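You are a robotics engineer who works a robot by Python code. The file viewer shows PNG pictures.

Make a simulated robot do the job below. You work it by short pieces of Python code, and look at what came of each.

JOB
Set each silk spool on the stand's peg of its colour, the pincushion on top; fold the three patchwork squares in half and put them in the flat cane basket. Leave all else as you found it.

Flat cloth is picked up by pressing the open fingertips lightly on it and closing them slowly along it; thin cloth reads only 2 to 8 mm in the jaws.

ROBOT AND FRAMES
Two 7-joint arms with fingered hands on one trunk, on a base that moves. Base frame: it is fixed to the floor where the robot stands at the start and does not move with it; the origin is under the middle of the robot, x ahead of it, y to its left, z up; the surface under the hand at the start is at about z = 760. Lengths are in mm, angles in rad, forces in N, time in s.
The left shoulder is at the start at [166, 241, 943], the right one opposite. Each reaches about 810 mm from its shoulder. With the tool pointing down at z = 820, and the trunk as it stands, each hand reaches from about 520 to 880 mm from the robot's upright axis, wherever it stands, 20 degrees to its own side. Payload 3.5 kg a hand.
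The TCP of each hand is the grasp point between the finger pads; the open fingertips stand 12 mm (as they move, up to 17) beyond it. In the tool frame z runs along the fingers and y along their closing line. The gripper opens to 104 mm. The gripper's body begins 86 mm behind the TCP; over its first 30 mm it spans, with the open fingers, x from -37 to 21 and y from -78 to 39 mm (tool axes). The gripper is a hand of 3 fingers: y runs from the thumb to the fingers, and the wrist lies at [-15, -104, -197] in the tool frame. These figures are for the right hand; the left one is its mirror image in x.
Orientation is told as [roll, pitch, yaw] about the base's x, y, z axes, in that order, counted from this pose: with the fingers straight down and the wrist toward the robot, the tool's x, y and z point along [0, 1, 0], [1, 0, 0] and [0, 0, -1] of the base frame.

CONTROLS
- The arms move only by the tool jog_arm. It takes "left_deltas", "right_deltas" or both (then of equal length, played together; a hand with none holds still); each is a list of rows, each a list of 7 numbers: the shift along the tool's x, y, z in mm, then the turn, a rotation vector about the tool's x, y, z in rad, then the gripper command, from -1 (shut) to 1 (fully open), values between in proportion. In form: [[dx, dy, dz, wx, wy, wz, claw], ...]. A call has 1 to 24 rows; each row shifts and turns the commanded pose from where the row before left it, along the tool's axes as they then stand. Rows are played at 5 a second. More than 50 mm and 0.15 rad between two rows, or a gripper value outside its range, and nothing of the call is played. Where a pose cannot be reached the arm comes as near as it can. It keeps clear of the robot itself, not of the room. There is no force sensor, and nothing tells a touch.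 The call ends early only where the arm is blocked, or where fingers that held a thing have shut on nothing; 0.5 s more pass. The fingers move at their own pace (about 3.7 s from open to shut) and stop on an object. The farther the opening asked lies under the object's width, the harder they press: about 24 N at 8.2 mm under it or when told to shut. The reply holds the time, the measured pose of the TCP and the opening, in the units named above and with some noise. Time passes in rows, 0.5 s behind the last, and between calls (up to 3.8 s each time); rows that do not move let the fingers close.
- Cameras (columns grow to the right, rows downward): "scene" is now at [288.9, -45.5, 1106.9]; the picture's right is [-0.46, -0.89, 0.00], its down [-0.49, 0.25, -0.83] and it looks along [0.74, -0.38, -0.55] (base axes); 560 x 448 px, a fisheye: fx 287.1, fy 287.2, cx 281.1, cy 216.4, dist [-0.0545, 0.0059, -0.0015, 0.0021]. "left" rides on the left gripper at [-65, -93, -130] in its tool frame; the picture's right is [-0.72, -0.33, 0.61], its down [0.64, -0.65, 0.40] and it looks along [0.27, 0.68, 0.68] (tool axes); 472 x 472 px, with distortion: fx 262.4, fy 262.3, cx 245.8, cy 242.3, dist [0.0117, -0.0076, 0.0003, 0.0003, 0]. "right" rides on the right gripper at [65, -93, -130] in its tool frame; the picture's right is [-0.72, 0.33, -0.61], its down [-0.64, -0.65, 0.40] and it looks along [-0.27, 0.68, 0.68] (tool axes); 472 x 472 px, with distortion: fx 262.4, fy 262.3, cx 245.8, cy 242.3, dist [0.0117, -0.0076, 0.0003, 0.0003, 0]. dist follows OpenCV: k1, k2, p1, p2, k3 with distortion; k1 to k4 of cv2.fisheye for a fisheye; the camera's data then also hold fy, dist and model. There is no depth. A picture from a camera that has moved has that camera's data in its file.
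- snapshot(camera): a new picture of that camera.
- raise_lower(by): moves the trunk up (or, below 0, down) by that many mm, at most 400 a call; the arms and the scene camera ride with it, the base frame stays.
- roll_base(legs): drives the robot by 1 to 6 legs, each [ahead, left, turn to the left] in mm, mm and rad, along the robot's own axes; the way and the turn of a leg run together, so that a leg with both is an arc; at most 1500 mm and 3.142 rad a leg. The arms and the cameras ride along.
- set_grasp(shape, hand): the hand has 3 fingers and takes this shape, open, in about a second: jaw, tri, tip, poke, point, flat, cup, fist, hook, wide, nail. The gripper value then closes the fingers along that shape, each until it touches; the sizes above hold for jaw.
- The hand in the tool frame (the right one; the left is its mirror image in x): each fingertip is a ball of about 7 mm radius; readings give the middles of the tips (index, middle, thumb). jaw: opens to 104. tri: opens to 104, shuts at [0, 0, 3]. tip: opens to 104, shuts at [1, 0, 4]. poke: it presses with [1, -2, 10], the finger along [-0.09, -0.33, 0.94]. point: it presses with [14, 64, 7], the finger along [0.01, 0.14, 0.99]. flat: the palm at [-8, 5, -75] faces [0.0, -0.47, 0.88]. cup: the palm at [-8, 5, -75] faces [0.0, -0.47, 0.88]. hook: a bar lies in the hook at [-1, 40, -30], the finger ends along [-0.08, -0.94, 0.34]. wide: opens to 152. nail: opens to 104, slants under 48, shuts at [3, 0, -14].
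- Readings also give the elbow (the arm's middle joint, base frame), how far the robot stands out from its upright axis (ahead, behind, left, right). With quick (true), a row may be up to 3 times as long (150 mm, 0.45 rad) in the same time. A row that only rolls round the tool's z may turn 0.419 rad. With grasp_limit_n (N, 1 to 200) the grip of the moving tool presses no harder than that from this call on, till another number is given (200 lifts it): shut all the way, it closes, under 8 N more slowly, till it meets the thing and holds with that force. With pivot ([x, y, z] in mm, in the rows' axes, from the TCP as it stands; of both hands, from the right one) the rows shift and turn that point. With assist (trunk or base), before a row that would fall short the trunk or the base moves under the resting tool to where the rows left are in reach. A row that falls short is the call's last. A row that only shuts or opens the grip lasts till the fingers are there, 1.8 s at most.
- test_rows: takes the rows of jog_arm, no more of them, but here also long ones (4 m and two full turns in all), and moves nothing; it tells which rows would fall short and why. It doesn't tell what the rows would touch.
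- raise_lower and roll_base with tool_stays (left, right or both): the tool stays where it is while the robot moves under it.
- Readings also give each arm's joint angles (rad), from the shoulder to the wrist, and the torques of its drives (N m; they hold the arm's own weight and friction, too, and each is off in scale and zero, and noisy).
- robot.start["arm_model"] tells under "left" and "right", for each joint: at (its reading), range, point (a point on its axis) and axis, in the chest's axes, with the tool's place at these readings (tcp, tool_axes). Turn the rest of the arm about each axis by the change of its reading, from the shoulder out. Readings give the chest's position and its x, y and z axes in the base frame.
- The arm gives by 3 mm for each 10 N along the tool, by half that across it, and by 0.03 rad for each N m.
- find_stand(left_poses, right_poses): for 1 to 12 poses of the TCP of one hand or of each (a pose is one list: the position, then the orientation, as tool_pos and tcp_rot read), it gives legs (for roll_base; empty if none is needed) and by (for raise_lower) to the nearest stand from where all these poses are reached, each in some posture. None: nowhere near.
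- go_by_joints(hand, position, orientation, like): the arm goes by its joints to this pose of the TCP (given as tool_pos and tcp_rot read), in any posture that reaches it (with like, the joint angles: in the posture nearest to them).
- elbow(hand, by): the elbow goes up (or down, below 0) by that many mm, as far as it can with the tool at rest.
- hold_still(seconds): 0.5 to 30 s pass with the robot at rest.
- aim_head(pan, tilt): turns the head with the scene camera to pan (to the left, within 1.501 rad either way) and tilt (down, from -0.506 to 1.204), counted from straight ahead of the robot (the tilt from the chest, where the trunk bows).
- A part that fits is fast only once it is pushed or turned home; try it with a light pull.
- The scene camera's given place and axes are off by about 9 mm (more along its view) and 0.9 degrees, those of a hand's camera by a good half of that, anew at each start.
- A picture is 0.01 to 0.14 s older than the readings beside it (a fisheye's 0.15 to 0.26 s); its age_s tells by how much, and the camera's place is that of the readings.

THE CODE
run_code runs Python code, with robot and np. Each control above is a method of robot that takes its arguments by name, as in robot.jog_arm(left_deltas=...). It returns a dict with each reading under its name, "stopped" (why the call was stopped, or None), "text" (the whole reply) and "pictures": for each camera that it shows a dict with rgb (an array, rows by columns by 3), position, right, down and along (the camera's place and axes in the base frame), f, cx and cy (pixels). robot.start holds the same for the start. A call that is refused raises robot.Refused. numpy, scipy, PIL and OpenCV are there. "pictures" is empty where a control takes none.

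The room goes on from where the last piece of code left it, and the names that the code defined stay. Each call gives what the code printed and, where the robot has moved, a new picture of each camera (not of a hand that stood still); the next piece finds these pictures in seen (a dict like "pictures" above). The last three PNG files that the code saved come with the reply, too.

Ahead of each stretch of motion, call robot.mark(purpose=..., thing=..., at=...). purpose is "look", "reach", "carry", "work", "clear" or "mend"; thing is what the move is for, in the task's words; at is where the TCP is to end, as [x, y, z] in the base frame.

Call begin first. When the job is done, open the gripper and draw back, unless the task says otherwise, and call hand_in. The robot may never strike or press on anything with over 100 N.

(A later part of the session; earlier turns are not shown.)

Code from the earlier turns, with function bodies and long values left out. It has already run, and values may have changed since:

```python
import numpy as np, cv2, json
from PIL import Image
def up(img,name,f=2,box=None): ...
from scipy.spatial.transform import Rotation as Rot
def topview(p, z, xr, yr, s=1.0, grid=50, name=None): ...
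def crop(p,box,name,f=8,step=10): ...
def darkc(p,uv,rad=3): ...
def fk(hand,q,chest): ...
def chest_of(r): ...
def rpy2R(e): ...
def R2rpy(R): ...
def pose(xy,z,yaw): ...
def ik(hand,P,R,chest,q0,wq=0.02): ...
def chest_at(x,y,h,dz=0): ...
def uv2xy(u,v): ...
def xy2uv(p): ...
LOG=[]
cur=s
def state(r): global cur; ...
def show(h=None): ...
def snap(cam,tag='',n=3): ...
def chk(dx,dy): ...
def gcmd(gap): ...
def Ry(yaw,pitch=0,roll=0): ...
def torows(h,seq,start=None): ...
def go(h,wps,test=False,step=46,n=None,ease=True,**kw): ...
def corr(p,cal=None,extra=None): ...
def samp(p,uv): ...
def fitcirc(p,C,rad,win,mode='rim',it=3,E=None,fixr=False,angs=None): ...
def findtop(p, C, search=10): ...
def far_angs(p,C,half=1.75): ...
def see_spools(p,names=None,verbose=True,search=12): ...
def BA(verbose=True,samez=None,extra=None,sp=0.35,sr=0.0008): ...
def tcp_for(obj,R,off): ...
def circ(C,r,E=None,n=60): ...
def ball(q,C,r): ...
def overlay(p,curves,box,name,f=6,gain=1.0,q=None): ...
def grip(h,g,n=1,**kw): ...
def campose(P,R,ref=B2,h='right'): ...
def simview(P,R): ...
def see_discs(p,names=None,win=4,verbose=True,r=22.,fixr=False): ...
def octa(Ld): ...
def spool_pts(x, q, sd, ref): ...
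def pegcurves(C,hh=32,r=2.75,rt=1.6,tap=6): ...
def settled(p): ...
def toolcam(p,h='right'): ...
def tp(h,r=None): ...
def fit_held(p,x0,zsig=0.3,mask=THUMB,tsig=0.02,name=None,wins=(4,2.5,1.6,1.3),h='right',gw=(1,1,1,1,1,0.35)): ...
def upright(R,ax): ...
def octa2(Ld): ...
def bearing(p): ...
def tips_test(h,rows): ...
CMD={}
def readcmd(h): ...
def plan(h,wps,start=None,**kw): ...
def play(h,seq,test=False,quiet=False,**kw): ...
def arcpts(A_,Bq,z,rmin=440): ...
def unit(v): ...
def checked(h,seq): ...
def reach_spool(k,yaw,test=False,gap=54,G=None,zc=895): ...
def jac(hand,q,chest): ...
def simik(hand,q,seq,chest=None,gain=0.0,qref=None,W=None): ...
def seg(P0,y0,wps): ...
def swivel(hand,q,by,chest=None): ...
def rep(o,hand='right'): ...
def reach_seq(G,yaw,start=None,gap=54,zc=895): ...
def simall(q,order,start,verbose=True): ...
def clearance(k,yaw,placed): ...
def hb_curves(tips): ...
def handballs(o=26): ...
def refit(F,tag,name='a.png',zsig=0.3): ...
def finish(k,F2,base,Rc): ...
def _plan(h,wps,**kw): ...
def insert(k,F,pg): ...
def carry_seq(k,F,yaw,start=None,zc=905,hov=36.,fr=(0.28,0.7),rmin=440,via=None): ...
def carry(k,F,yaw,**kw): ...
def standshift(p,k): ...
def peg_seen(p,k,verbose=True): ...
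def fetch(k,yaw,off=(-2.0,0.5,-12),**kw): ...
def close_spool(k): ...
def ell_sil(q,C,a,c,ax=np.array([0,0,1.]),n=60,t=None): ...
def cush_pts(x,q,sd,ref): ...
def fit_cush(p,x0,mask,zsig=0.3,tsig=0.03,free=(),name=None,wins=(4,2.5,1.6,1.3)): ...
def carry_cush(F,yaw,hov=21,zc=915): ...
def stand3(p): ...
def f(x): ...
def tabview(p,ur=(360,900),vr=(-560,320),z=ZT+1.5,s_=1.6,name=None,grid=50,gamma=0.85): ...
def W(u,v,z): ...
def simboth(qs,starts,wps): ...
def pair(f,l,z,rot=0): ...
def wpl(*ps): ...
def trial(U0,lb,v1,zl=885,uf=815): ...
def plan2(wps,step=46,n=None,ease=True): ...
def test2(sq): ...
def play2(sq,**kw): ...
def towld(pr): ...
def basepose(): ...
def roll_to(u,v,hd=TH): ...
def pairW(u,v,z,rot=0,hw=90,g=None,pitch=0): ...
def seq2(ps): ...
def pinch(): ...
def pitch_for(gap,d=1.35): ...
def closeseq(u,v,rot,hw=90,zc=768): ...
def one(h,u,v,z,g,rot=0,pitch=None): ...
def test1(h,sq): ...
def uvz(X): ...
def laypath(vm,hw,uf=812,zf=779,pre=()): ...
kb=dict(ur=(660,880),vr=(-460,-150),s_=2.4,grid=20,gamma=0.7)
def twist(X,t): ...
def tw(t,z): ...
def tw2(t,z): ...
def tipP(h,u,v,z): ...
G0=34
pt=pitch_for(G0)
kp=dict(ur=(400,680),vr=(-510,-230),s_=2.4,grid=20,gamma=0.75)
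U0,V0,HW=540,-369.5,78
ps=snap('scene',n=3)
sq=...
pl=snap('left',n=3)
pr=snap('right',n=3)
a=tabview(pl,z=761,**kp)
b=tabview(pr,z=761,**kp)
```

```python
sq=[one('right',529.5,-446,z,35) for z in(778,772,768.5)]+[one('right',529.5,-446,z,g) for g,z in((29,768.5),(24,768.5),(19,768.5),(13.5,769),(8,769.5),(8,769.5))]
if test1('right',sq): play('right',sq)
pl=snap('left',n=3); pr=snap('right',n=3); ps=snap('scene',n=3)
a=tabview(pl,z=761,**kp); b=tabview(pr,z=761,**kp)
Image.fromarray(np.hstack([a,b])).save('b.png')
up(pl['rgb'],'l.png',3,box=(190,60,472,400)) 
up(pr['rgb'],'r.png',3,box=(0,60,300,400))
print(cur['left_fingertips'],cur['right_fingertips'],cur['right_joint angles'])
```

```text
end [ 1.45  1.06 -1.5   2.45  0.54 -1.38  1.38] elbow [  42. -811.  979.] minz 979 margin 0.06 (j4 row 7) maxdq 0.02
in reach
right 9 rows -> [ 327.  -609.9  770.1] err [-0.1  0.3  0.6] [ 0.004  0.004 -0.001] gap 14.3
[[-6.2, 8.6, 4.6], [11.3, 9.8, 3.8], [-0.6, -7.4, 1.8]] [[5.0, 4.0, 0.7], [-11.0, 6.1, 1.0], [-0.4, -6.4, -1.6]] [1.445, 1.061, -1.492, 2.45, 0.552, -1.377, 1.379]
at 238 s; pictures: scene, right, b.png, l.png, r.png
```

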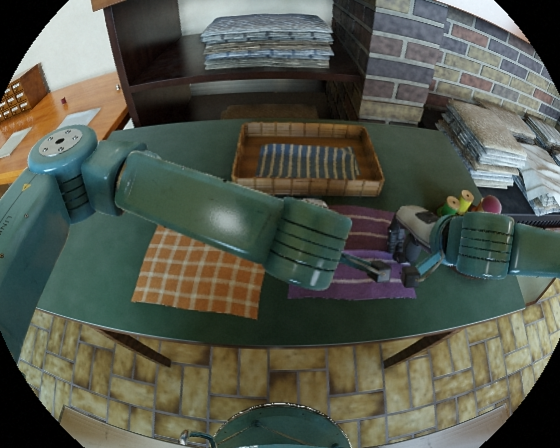

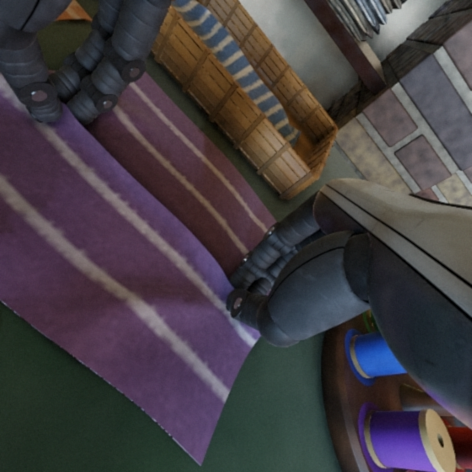

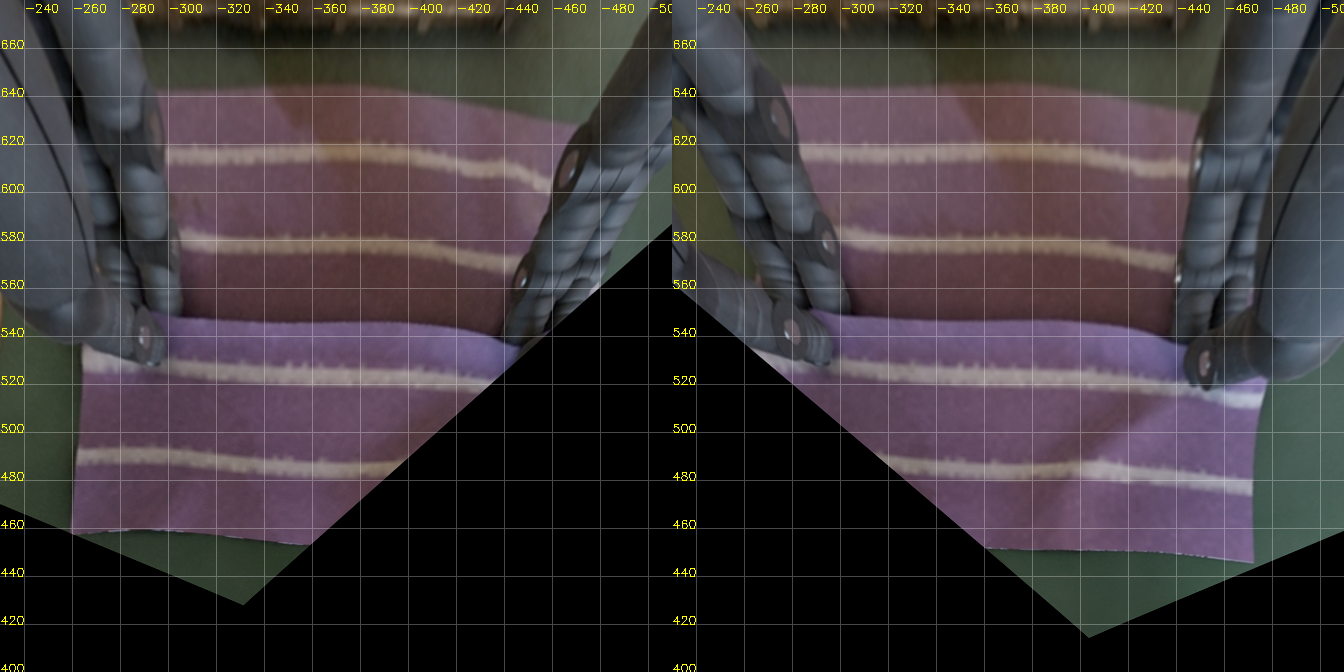

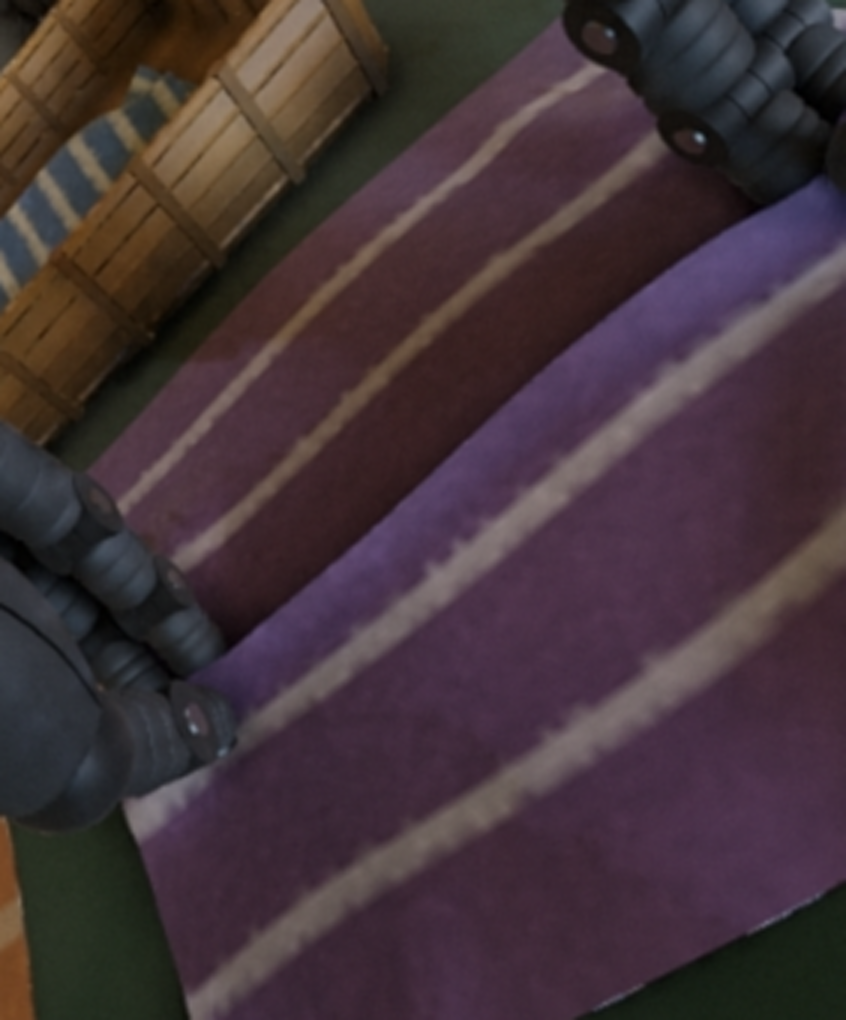

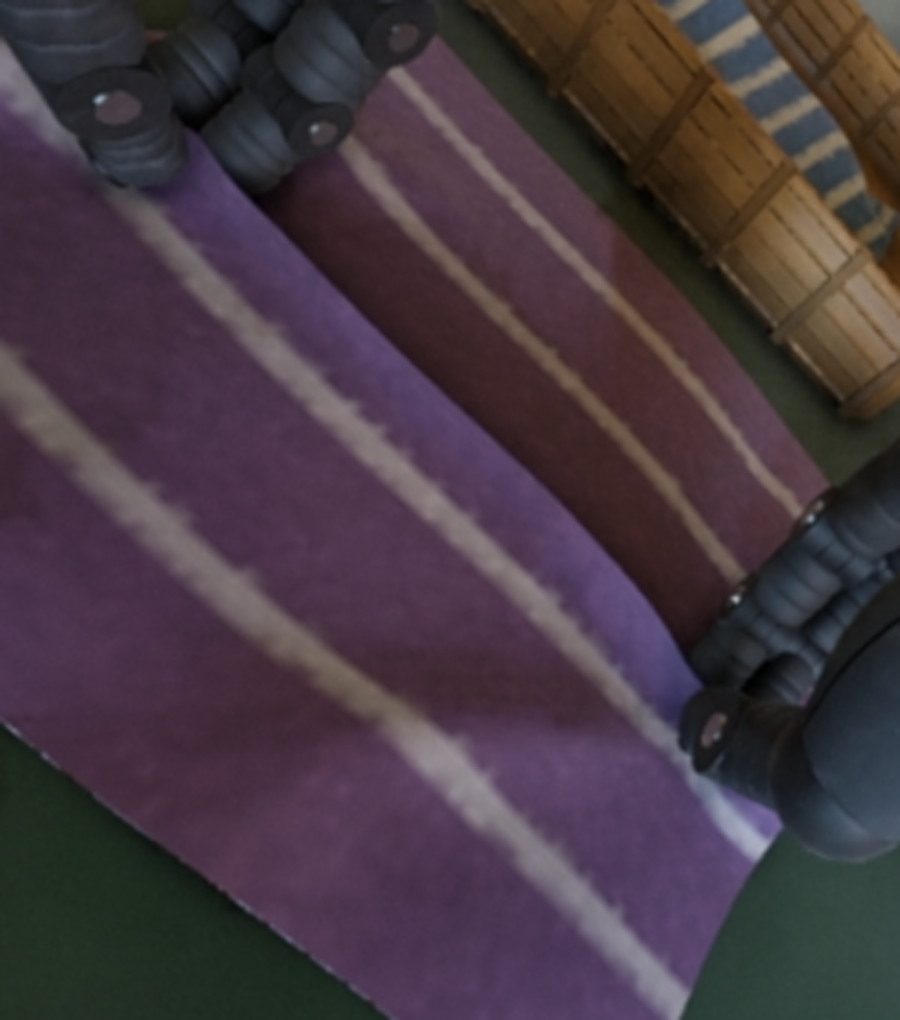

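```python
robot.mark(purpose='work',thing='purple patchwork square',at=[float(x) for x in W(565,-369,900)])
sq={'left':[one('left',540,-291.5,770.5,0)]*3,'right':[one('right',529.5,-446,770.5,0)]*3}
play2(sq,grasp_limit_n=6)
print(cur['left_fingertips'],cur['right_fingertips'])
pl=snap('left',n=2); pr=snap('right',n=2)
Image.fromarray(np.hstack([pl['rgb'][60:400,190:472],pr['rgb'][60:400,0:300]])).resize((582*3,340*3),Image.BICUBIC).save('h.png')
print(cur['left_finger_gap'],cur['right_finger_gap'],cur['left_fingertips'],cur['right_fingertips'])
```

```text
left 3 rows -> uvz [ 539.1 -292.3  772.1] err [-1.2 -0.4  1.6] [-0.002 -0.    -0.002] gap 2.7 elbow z 1008.0 tau [9.58, -0.24, 5.46, 0.01, -0.38, -0.12, -0.08]
right 3 rows -> uvz [ 529.2 -445.7  771.9] err [-0.2  0.4  1.4] [ 0.005  0.002 -0.001] gap 3.6 elbow z 980.0 tau [8.7, 2.83, 3.94, 1.37, -0.2, 0.01, 0.05]
[[-6.0, 7.3, 4.0], [11.2, 6.4, 3.2], [-0.3, -5.4, 1.7]] [[6.0, 3.2, 2.9], [-10.1, 4.8, 2.7], [0.5, -8.7, 2.1]]
2.7 3.6 [[-6.0, 7.3, 4.0], [11.2, 6.4, 3.2], [-0.3, -5.4, 1.7]] [[6.0, 3.2, 2.9], [-10.1, 4.8, 2.7], [0.5, -8.7, 2.1]]
at 239 s; pictures: scene, right, left, h.png
```

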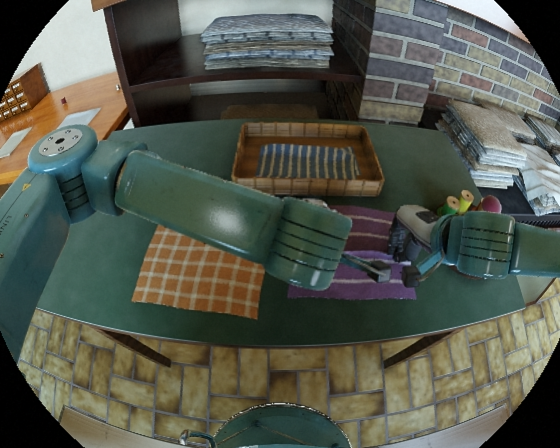

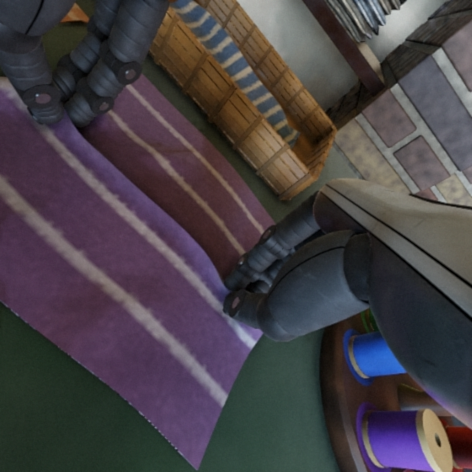

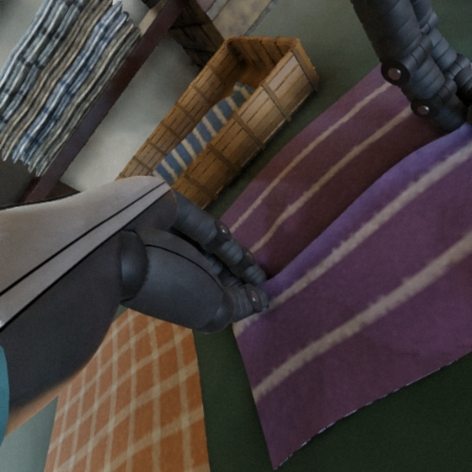

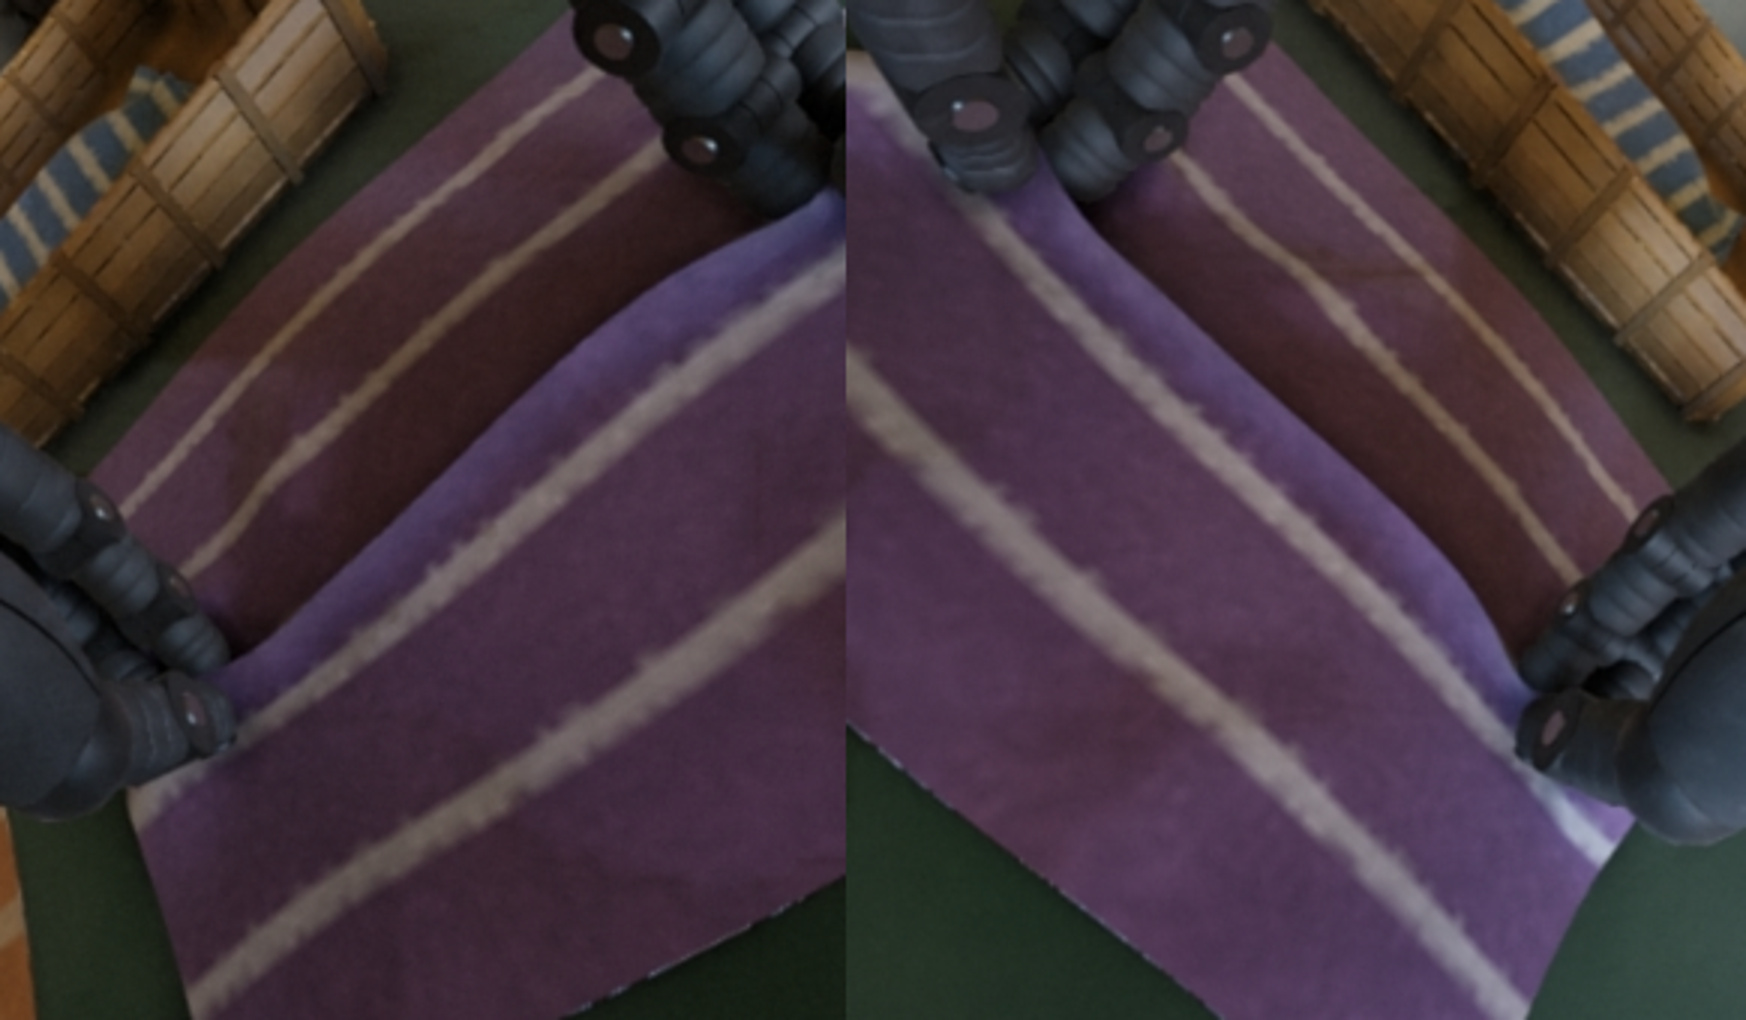

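```python
def liftseq(L0,R0,u1,v1,hw1,zs,z1=None):
    out={'left':[],'right':[]}; z0=770.5; z1=zs[-1]
    for z in zs:
        f=(z-z0)/(z1-z0); f2=f*f*(3-2*f)
        m0=(np.array(L0)+np.array(R0))/2; d0=(np.array(L0)-np.array(R0))/2
        m=m0+(np.array([u1,v1])-m0)*f**1.7; a0=np.arctan2(d0[0],d0[1]); l=np.linalg.norm(d0)+(hw1-np.linalg.norm(d0))*min(1,3*f)
        a=a0*(1-f2); d=l*np.array([np.sin(a),np.cos(a)])
        for h,sg in(('left',1),('right',-1)):
            R_0=Rot.from_matrix(CMD[h][1]); R_1=Rot.from_matrix(pairW(0,0,0,pitch=-0.01)[h][1])
            R=(Rot.from_rotvec((R_1*R_0.inv()).as_rotvec()*f2)*R_0).as_matrix()
            p_=m+sg*d; out[h].append((W(p_[0],p_[1],z),R,-1))
    return out
sq=liftseq((540,-291.5),(529.5,-446),565,-350,76,[775,784,797,814,834,855,874,889,897])
if test2(sq): play2(sq)
pl=snap('left',n=2); pr=snap('right',n=2)
print(cur['left_finger_gap'],cur['right_finger_gap'],cur['left_fingertips'],cur['right_fingertips'])
```

```text
left 9 end [ 1.95  0.22 -1.5   1.96  1.04 -1.67  1.62] elbow [ 459. -152. 1077.] minz 1009 margin 0.34 (j6 row 8) maxdq 0.06
  right 9 end [ 1.77  0.92 -1.28  2.32  1.05 -1.57  1.25] elbow [  93. -804. 1036.] minz 981 margin 0.05 (j4 row 2) maxdq 0.09
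in reach
left 9 rows -> uvz [ 564.4 -274.3  897.9] err [-0.6 -0.   0.9] [ 0.002  0.    -0.002] gap 2.8 elbow z 1080.0 tau [11.62, 0.56, 6.9, -0.71, -0.54, -0.03, -0.05]
right 9 rows -> uvz [ 564.7 -426.2  898. ] err [-0.3 -0.1  1. ] [-0.002 -0.006 -0.   ] gap 3.8 elbow z 1035.0 tau [11.35, 0.74, 4.83, -0.65, -0.37, 0.31, 0.13]
2.8 3.8 [[-5.8, 6.6, 4.4], [10.8, 6.9, 2.3], [-0.1, -5.4, 2.1]] [[6.0, 3.2, 2.9], [-10.1, 3.8, 2.9], [-0.7, -8.8, 2.3]]
at 243 s; pictures: scene, right, left
```

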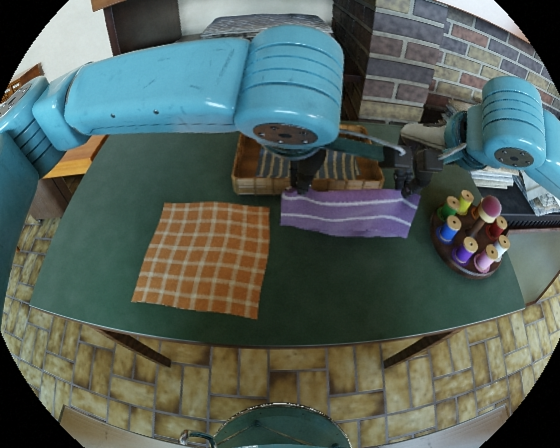

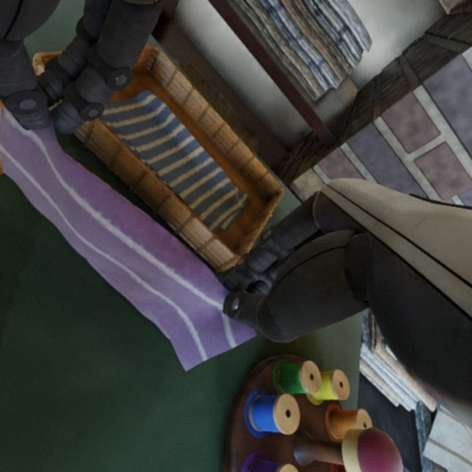

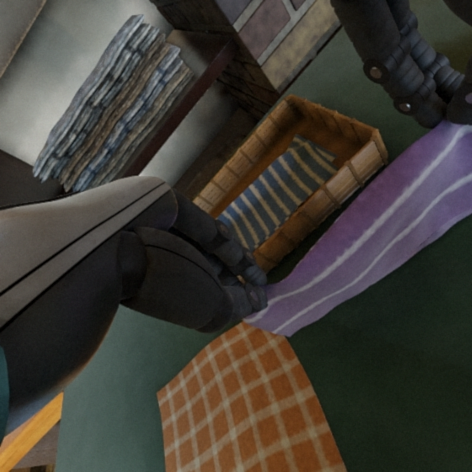

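```python
c=[p for p in LOG if p['cam'] in('left','right')][-16:]
for p in c: print(p['id'],p['cam'],np.r_[xy2uv(p['position']),p['position'][2]].round(0))
kk=dict(ur=(640,910),vr=(-480,-130),s_=2.0,grid=20,gamma=0.65)
sel=[p for p in c if abs(p['position'][2]-965)<15]
ims=[tabview(p,z=802,**kk) for p in (sel[0],sel[1],pl,pr)]
Image.fromarray(np.vstack([np.hstack(ims[:2]),np.hstack(ims[2:])])).save('b.png')
```

```text
115 left [ 619. -231.  902.]
116 right [ 625. -331.  902.]
118 left [ 610. -230.  962.]
119 right [ 623. -325.  963.]
121 left [ 436. -349.  928.]
122 right [ 438. -391.  928.]
124 left [ 434. -349.  896.]
125 right [ 437. -391.  898.]
126 left [ 434. -349.  896.]
127 right [ 430. -390.  915.]
128 left [ 434. -349.  897.]
129 right [ 425. -390.  897.]
131 left [ 434. -349.  897.]
132 right [ 425. -390.  898.]
133 left [ 464. -332. 1027.]
134 right [ 464. -370. 1027.]
at 243 s; pictures: b.png
```

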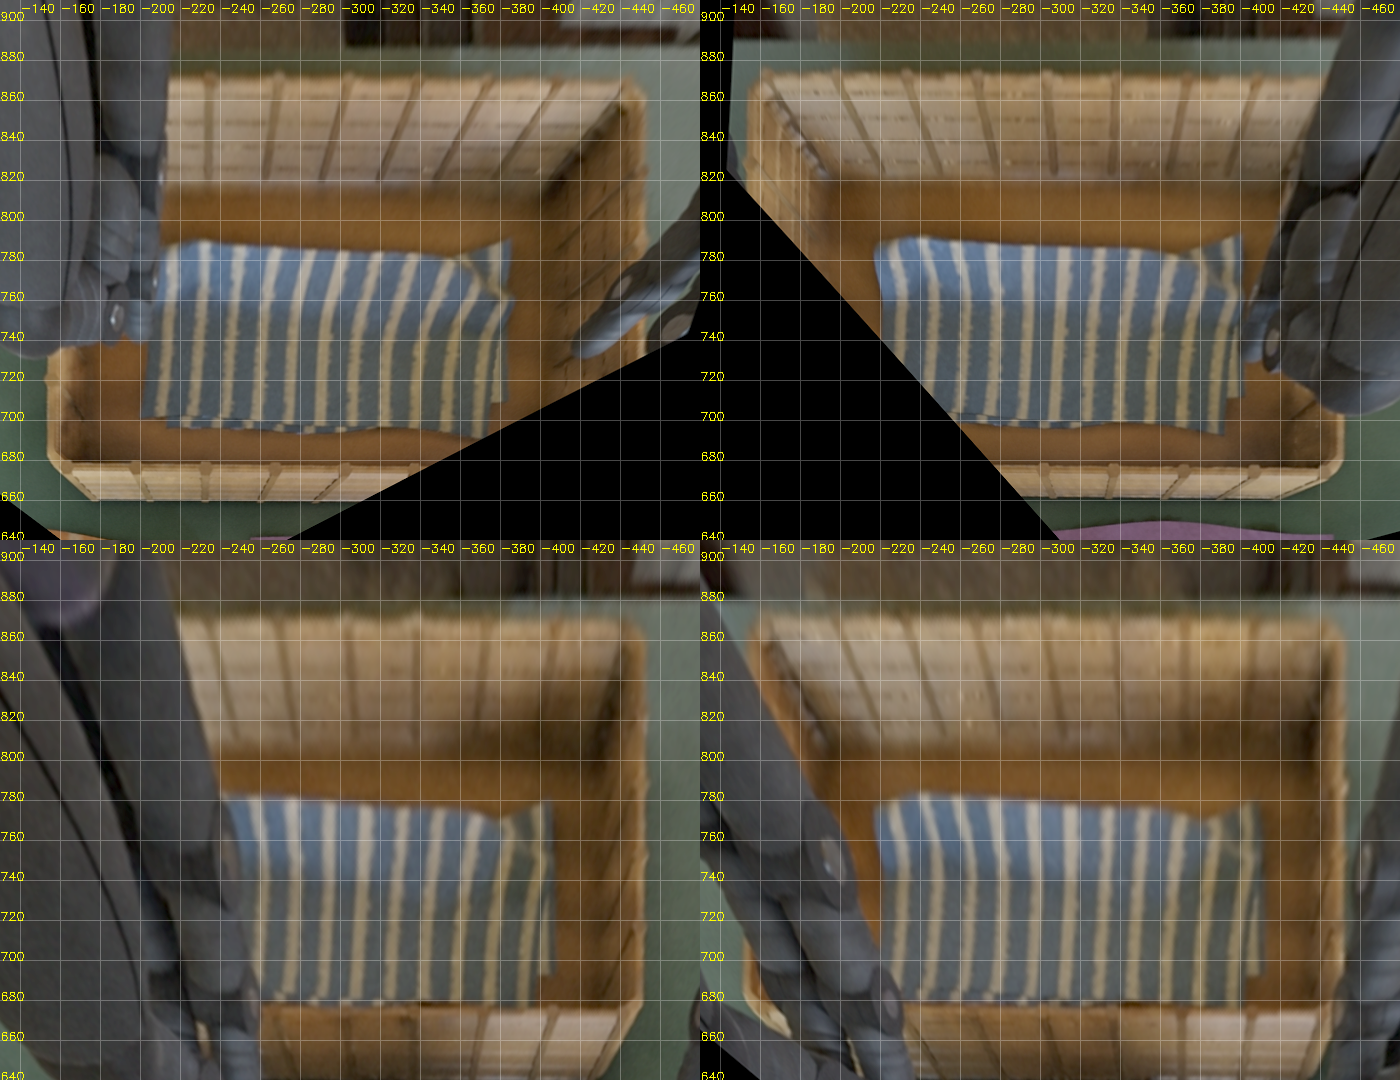

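```python
robot.mark(purpose='carry',thing='purple patchwork square',at=[float(x) for x in W(830,-305,790)])
def laypath2(pts,hw): return {h:[pairW(u,v,z,hw=hw,g=-1,pitch=pi_)[h] for u,v,z,pi_ in pts] for h in('left','right')}
vm=-305
pts=[(592,-322,903,-.01),(625,vm,904,-.01),(664,vm,900,-.01),(703,vm,885,-.02),(742,vm,858,-.03),(778,vm,828,-.05),(806,vm,804,-.06),(830,vm,790,-.07)]
sq=plan2(laypath2(pts,76),step=28)
if test2(sq): play2(sq)
pl=snap('left',n=3); pr=snap('right',n=3); ps=snap('scene',n=3)
print(cur['left_finger_gap'],cur['right_finger_gap'])
a=tabview(pl,z=772,**kb); b=tabview(pr,z=772,**kb)
Image.fromarray(np.hstack([a,b])).save('b.png')
up(ps['rgb'],'s.png',5,box=(215,100,405,220))
```

```text
left 13 end [ 1.73 -0.05 -1.57  0.63  1.   -0.91  0.79] elbow [ 428. -226. 1009.] minz 1008 margin 0.35 (j2 row 12) maxdq 0.19
  right 13 end [ 1.65  0.29 -1.39  0.94  0.9  -0.96  0.7 ] elbow [ 237. -684.  991.] minz 990 margin 0.24 (j4 row 0) maxdq 0.14
in reach
left 13 rows -> uvz [ 829.3 -229.1  790.3] err [-0.7  0.2  0.3] [ 0.    -0.004  0.002] gap 2.8 elbow z 1008.0 tau [15.24, -0.76, 4.13, 0.43, -0.32, 0.55, -0.03]
right 13 rows -> uvz [ 829.6 -381.4  790.7] err [-0.5 -0.2  0.7] [-0.    -0.001  0.002] gap 3.8 elbow z 991.0 tau [18.11, 0.63, 4.14, 1.39, -0.19, 0.62, 0.15]
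2.8 3.8
at 247 s; pictures: scene, right, left, b.png, s.png
```

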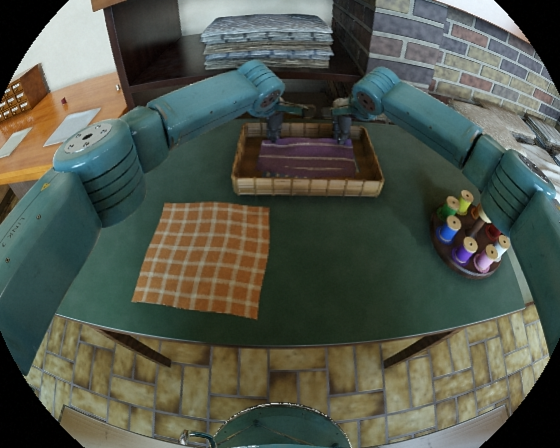

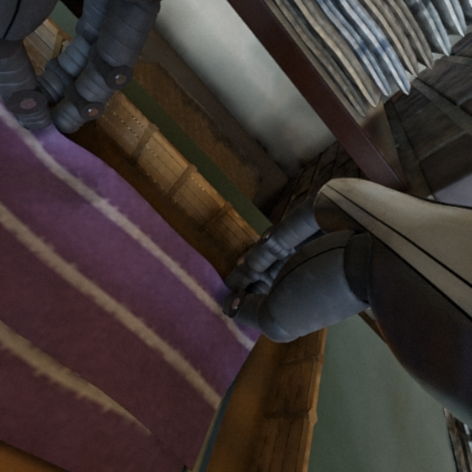

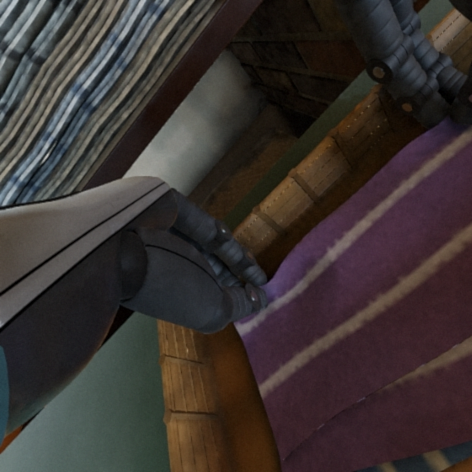

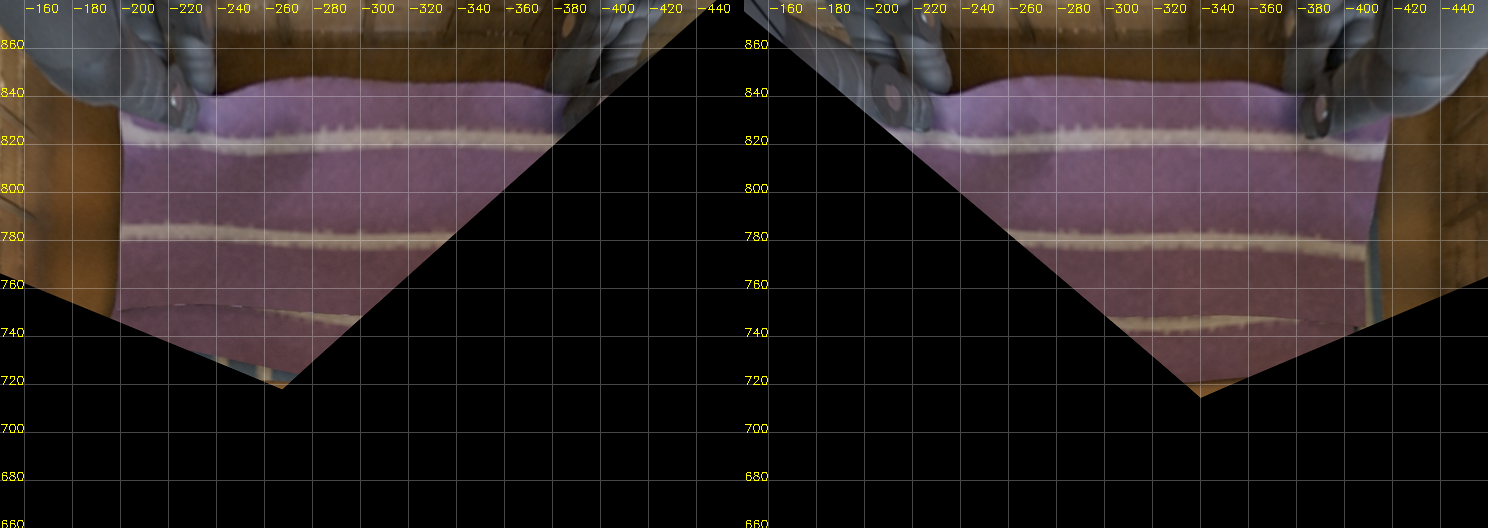

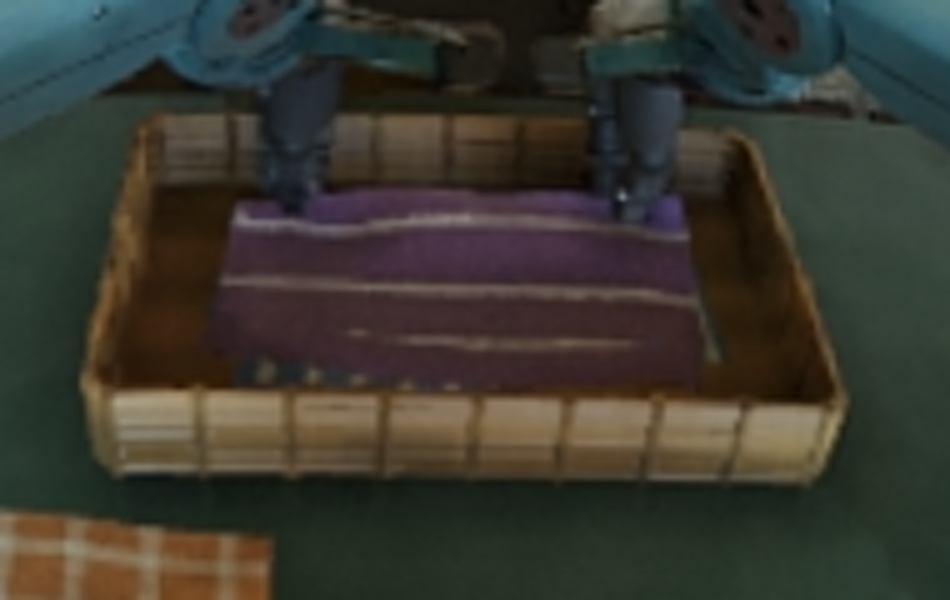

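```python
robot.mark(purpose='clear',thing='purple patchwork square',at=[float(x) for x in W(785,-305,835)])
def fpose(uF,zF,g,p_,vm=-305,hw=76):
    yf=g/2+7 if g>4 else 6
    return pairW(uF-yf*np.cos(p_)+3.5*np.sin(p_),vm,zF+3.5+yf*np.sin(p_),hw=hw,g=gcmd(g),pitch=p_)
st=[(836,787.5,12,-.04),(836,788,17,0),(834,789.5,22,.05),(829,791.5,26,.1),(823,794,30,.13),(817,796.5,34,.15),(815,800,34,.15),(816,812,34,.12),(812,830,34,.06)]
sq=seq2([fpose(*s) for s in st])
if test2(sq): play2(sq)
pl=snap('left',n=3); pr=snap('right',n=3); ps=snap('scene',n=3)
print(cur['left_finger_gap'],cur['right_finger_gap'])
a=tabview(pl,z=772,**kb); b=tabview(pr,z=772,**kb)
Image.fromarray(np.hstack([a,b])).save('b.png')
up(ps['rgb'],'s.png',5,box=(215,100,405,220))
```

```text
left 9 end [ 1.81  0.05 -1.5   0.86  1.07 -1.17  0.82] elbow [ 442. -202. 1035.] minz 1009 margin 0.23 (j2 row 3) maxdq 0.20
  right 9 end [ 1.73  0.35 -1.35  1.11  1.02 -1.21  0.7 ] elbow [ 228. -702. 1016.] minz 992 margin 0.63 (j2 row 3) maxdq 0.14
in reach
left 9 rows -> uvz [ 787.3 -229.4  835.6] err [-1.   0.   0.7] [-0.004 -0.004  0.002] gap 32.9 elbow z 1037.0 tau [14.85, -0.56, 5.73, -0.08, -0.16, 0.3, -0.11]
right 9 rows -> uvz [ 788.  -381.4  836.4] err [-0.4 -0.2  1.5] [ 0.002 -0.002  0.004] gap 32.8 elbow z 1018.0 tau [17.47, -0.37, 4.94, 0.44, -0.06, 0.49, 0.06]
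32.9 32.8
at 249 s; pictures: scene, right, left, b.png, s.png
```

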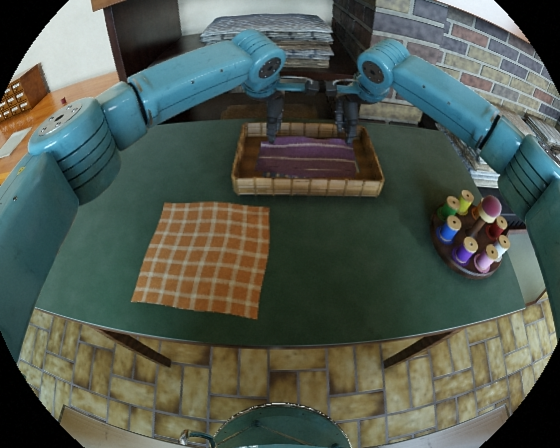

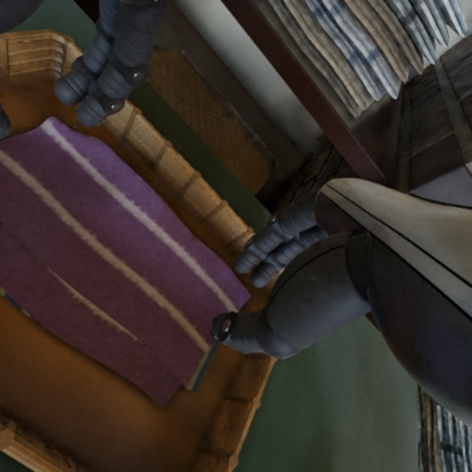

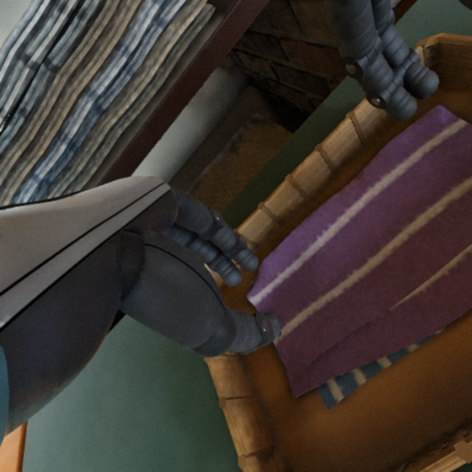

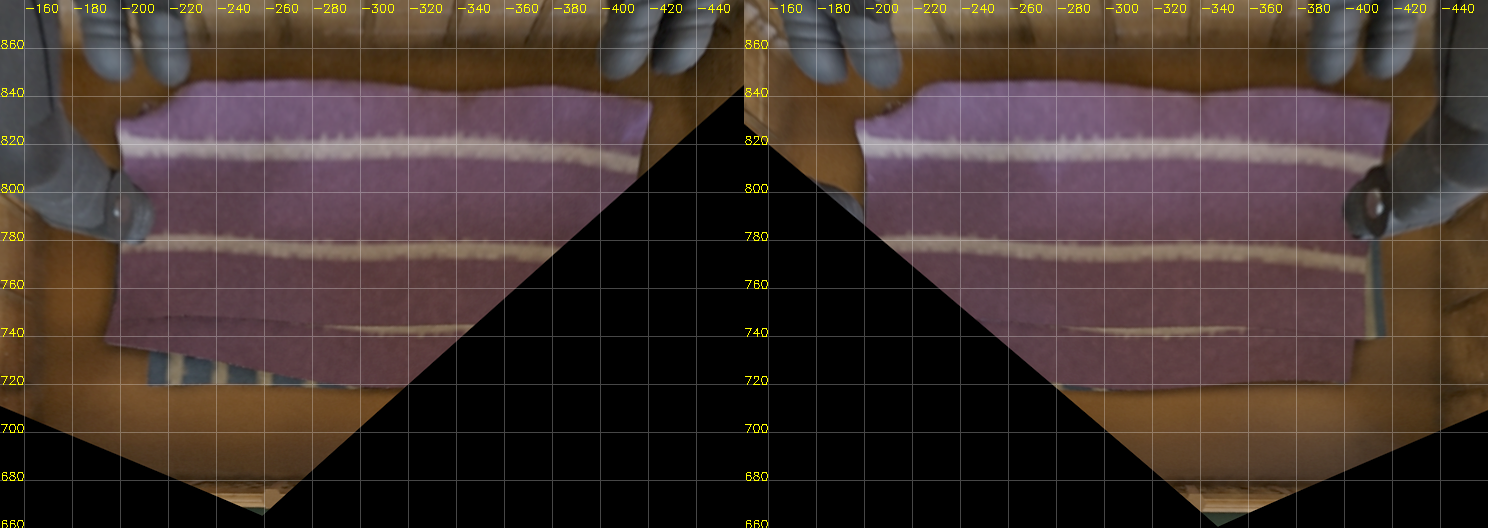

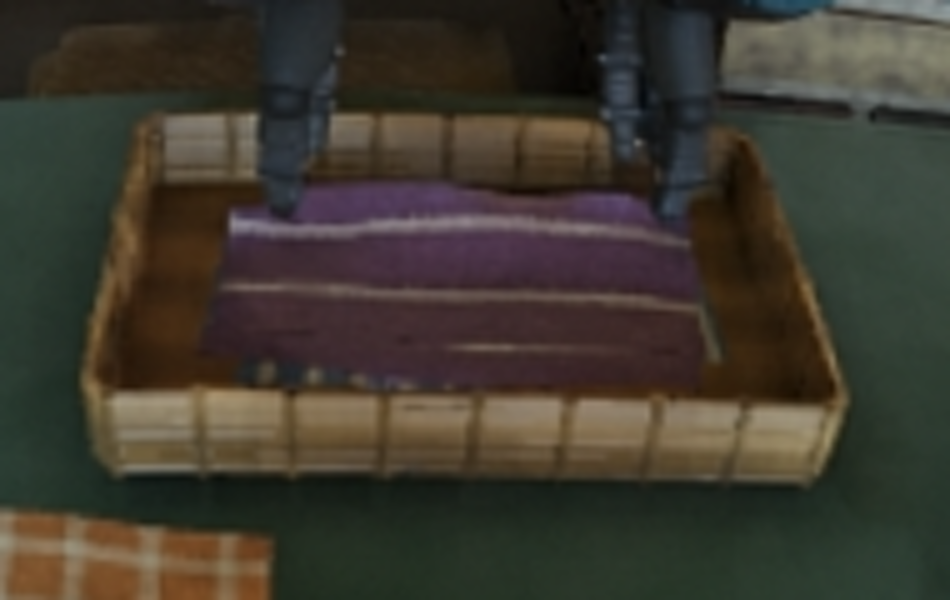

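```python
robot.mark(purpose='reach',thing='orange patchwork square',at=[float(x) for x in W(528,-112,768)])
G0=35; pt=pitch_for(G0); ROT=-0.058
wp=seq2([pairW(720,-255,845,hw=78,g=gcmd(G0),pitch=0.02,rot=-0.02),pairW(620,-170,842,hw=78,g=gcmd(G0),pitch=pt,rot=-0.04),pairW(545,-120,815,hw=78,g=gcmd(G0),pitch=pt,rot=ROT),pairW(529,-112,792,hw=78,g=gcmd(G0),pitch=pt,rot=ROT)])
sq=plan2(wp,step=40)
for h in sq: sq[h]=[(a,b,gcmd(G0)) for a,b,c in sq[h]]
if test2(sq): play2(sq,grasp_limit_n=200)
ps=snap('scene',n=3); pl=snap('left',n=3); pr=snap('right',n=3)
ko=dict(ur=(400,680),vr=(-250,30),s_=2.4,grid=20,gamma=0.85)
a=tabview(pl,z=761,**ko); b=tabview(pr,z=761,**ko)
Image.fromarray(np.hstack([a,b])).save('b.png')
print(cur['left_fingertips'],cur['right_fingertips'],cur['left_joint angles'],cur['right_joint angles'])
```

```text
left 10 end [ 1.69  1.16 -1.66  2.45  0.69 -1.25  1.32] elbow [ 402.  116. 1020.] minz 1019 margin 0.06 (j4 row 9) maxdq 0.29
  right 10 end [ 1.61  0.06 -1.58  1.96  0.68 -1.81  1.76] elbow [ 264. -622.  973.] minz 973 margin 0.20 (j6 row 8) maxdq 0.19
in reach
left 10 rows -> uvz [532.6 -34.1 792.5] err [-0.8  0.4  0.5] [-0.003  0.001  0.004] gap 32.9 elbow z 1016.0 tau [6.99, 1.42, 5.84, 0.57, -0.46, 0.29, -0.11]
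right 10 rows -> uvz [ 524. -190.  793.] err [-0.5  0.   1. ] [ 0.002 -0.003  0.001] gap 35.1 elbow z 972.0 tau [12.5, -0.95, 5.12, 0.56, -0.32, 0.05, 0.01]
[[-6.2, 23.8, 4.4], [10.5, 23.4, 3.5], [0.4, -25.3, 3.3]] [[6.2, 24.3, 3.3], [-10.7, 25.2, 3.7], [-0.4, -24.9, 2.9]] [1.665, 1.161, -1.62, 2.461, 0.695, -1.264, 1.314] [1.614, 0.066, -1.574, 1.97, 0.675, -1.813, 1.761]
at 251 s; pictures: scene, right, left, b.png
```

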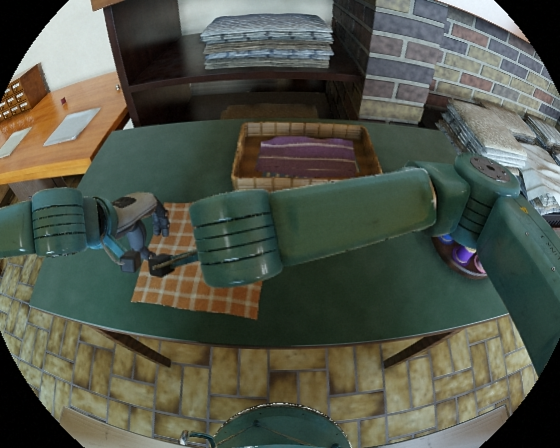

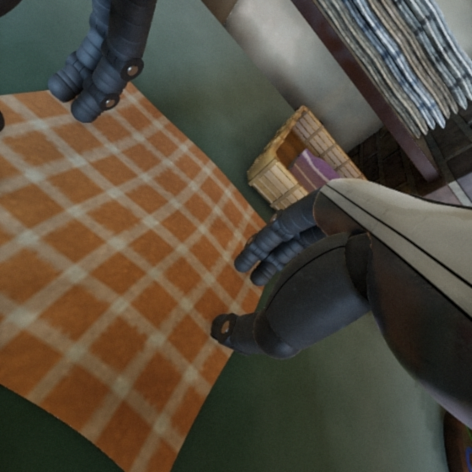

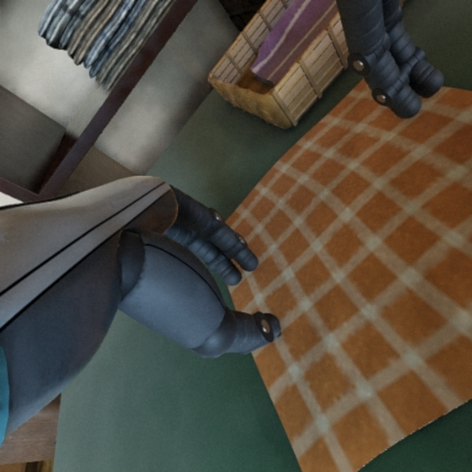

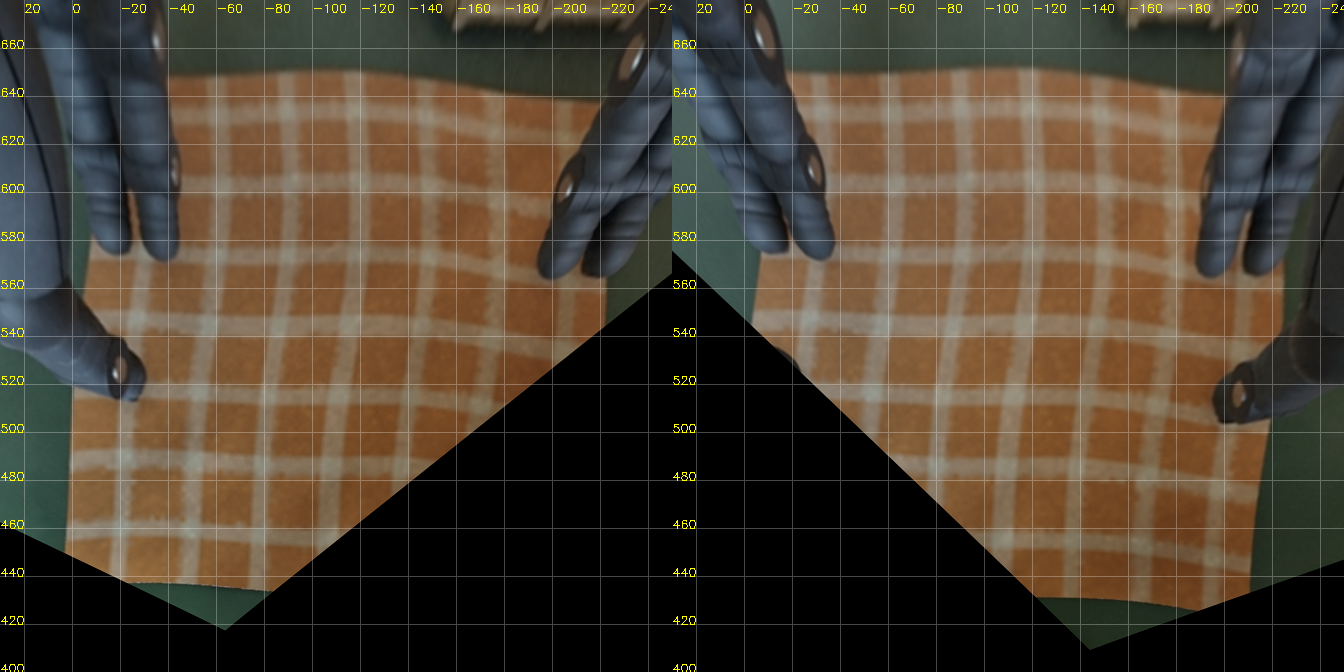

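```python
def two(z,g): return (one('left',532,-33,z,g,rot=ROT),one('right',522,-188,z,g,rot=ROT))
st=[(782,35),(774,35),(769.5,35),(768.5,35),(768.5,29),(768.5,24),(768.5,19),(769,13.5),(769.5,8),(769.5,8)]
sq={'left':[two(*s)[0] for s in st],'right':[two(*s)[1] for s in st]}
if test2(sq): play2(sq)
ps=snap('scene',n=3); pl=snap('left',n=3); pr=snap('right',n=3)
a=tabview(pl,z=761,**ko); b=tabview(pr,z=761,**ko)
Image.fromarray(np.hstack([a,b])).save('b.png')
Image.fromarray(np.hstack([pl['rgb'][60:400,190:472],pr['rgb'][60:400,0:300]])).resize((582*3,340*3),Image.BICUBIC).save('h.png')
print(cur['left_finger_gap'],cur['right_finger_gap'],cur['left_fingertips'],cur['right_fingertips'])
```

```text
left 10 end [ 1.6   1.16 -1.66  2.45  0.57 -1.23  1.35] elbow [ 398.  118. 1005.] minz 1005 margin 0.06 (j4 row 0) maxdq 0.03
  right 10 end [ 1.58  0.06 -1.64  1.96  0.61 -1.79  1.79] elbow [ 262. -619.  961.] minz 960 margin 0.20 (j6 row 0) maxdq 0.02
in reach
left 10 rows -> uvz [531.1 -33.3 771.2] err [-0.9  0.1  1.7] [ 0.001 -0.002 -0.   ] gap 6.9 elbow z 1009.0 tau [6.65, 1.43, 5.08, 1.19, -0.05, -0.01, -0.14]
right 10 rows -> uvz [ 522.4 -188.4  771.7] err [ 0.2 -0.5  2.2] [-0.001 -0.002  0.001] gap 7.3 elbow z 961.0 tau [11.39, -1.12, 4.17, 1.25, 0.13, -0.08, -0.06]
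6.9 7.3 [[-5.3, 7.8, 3.5], [10.9, 5.7, 1.5], [0.0, 2.5, -1.6]] [[6.2, 11.0, 3.7], [-11.0, 10.4, 3.2], [-0.2, -8.0, 1.9]]
at 254 s; pictures: scene, right, left, b.png, h.png
```

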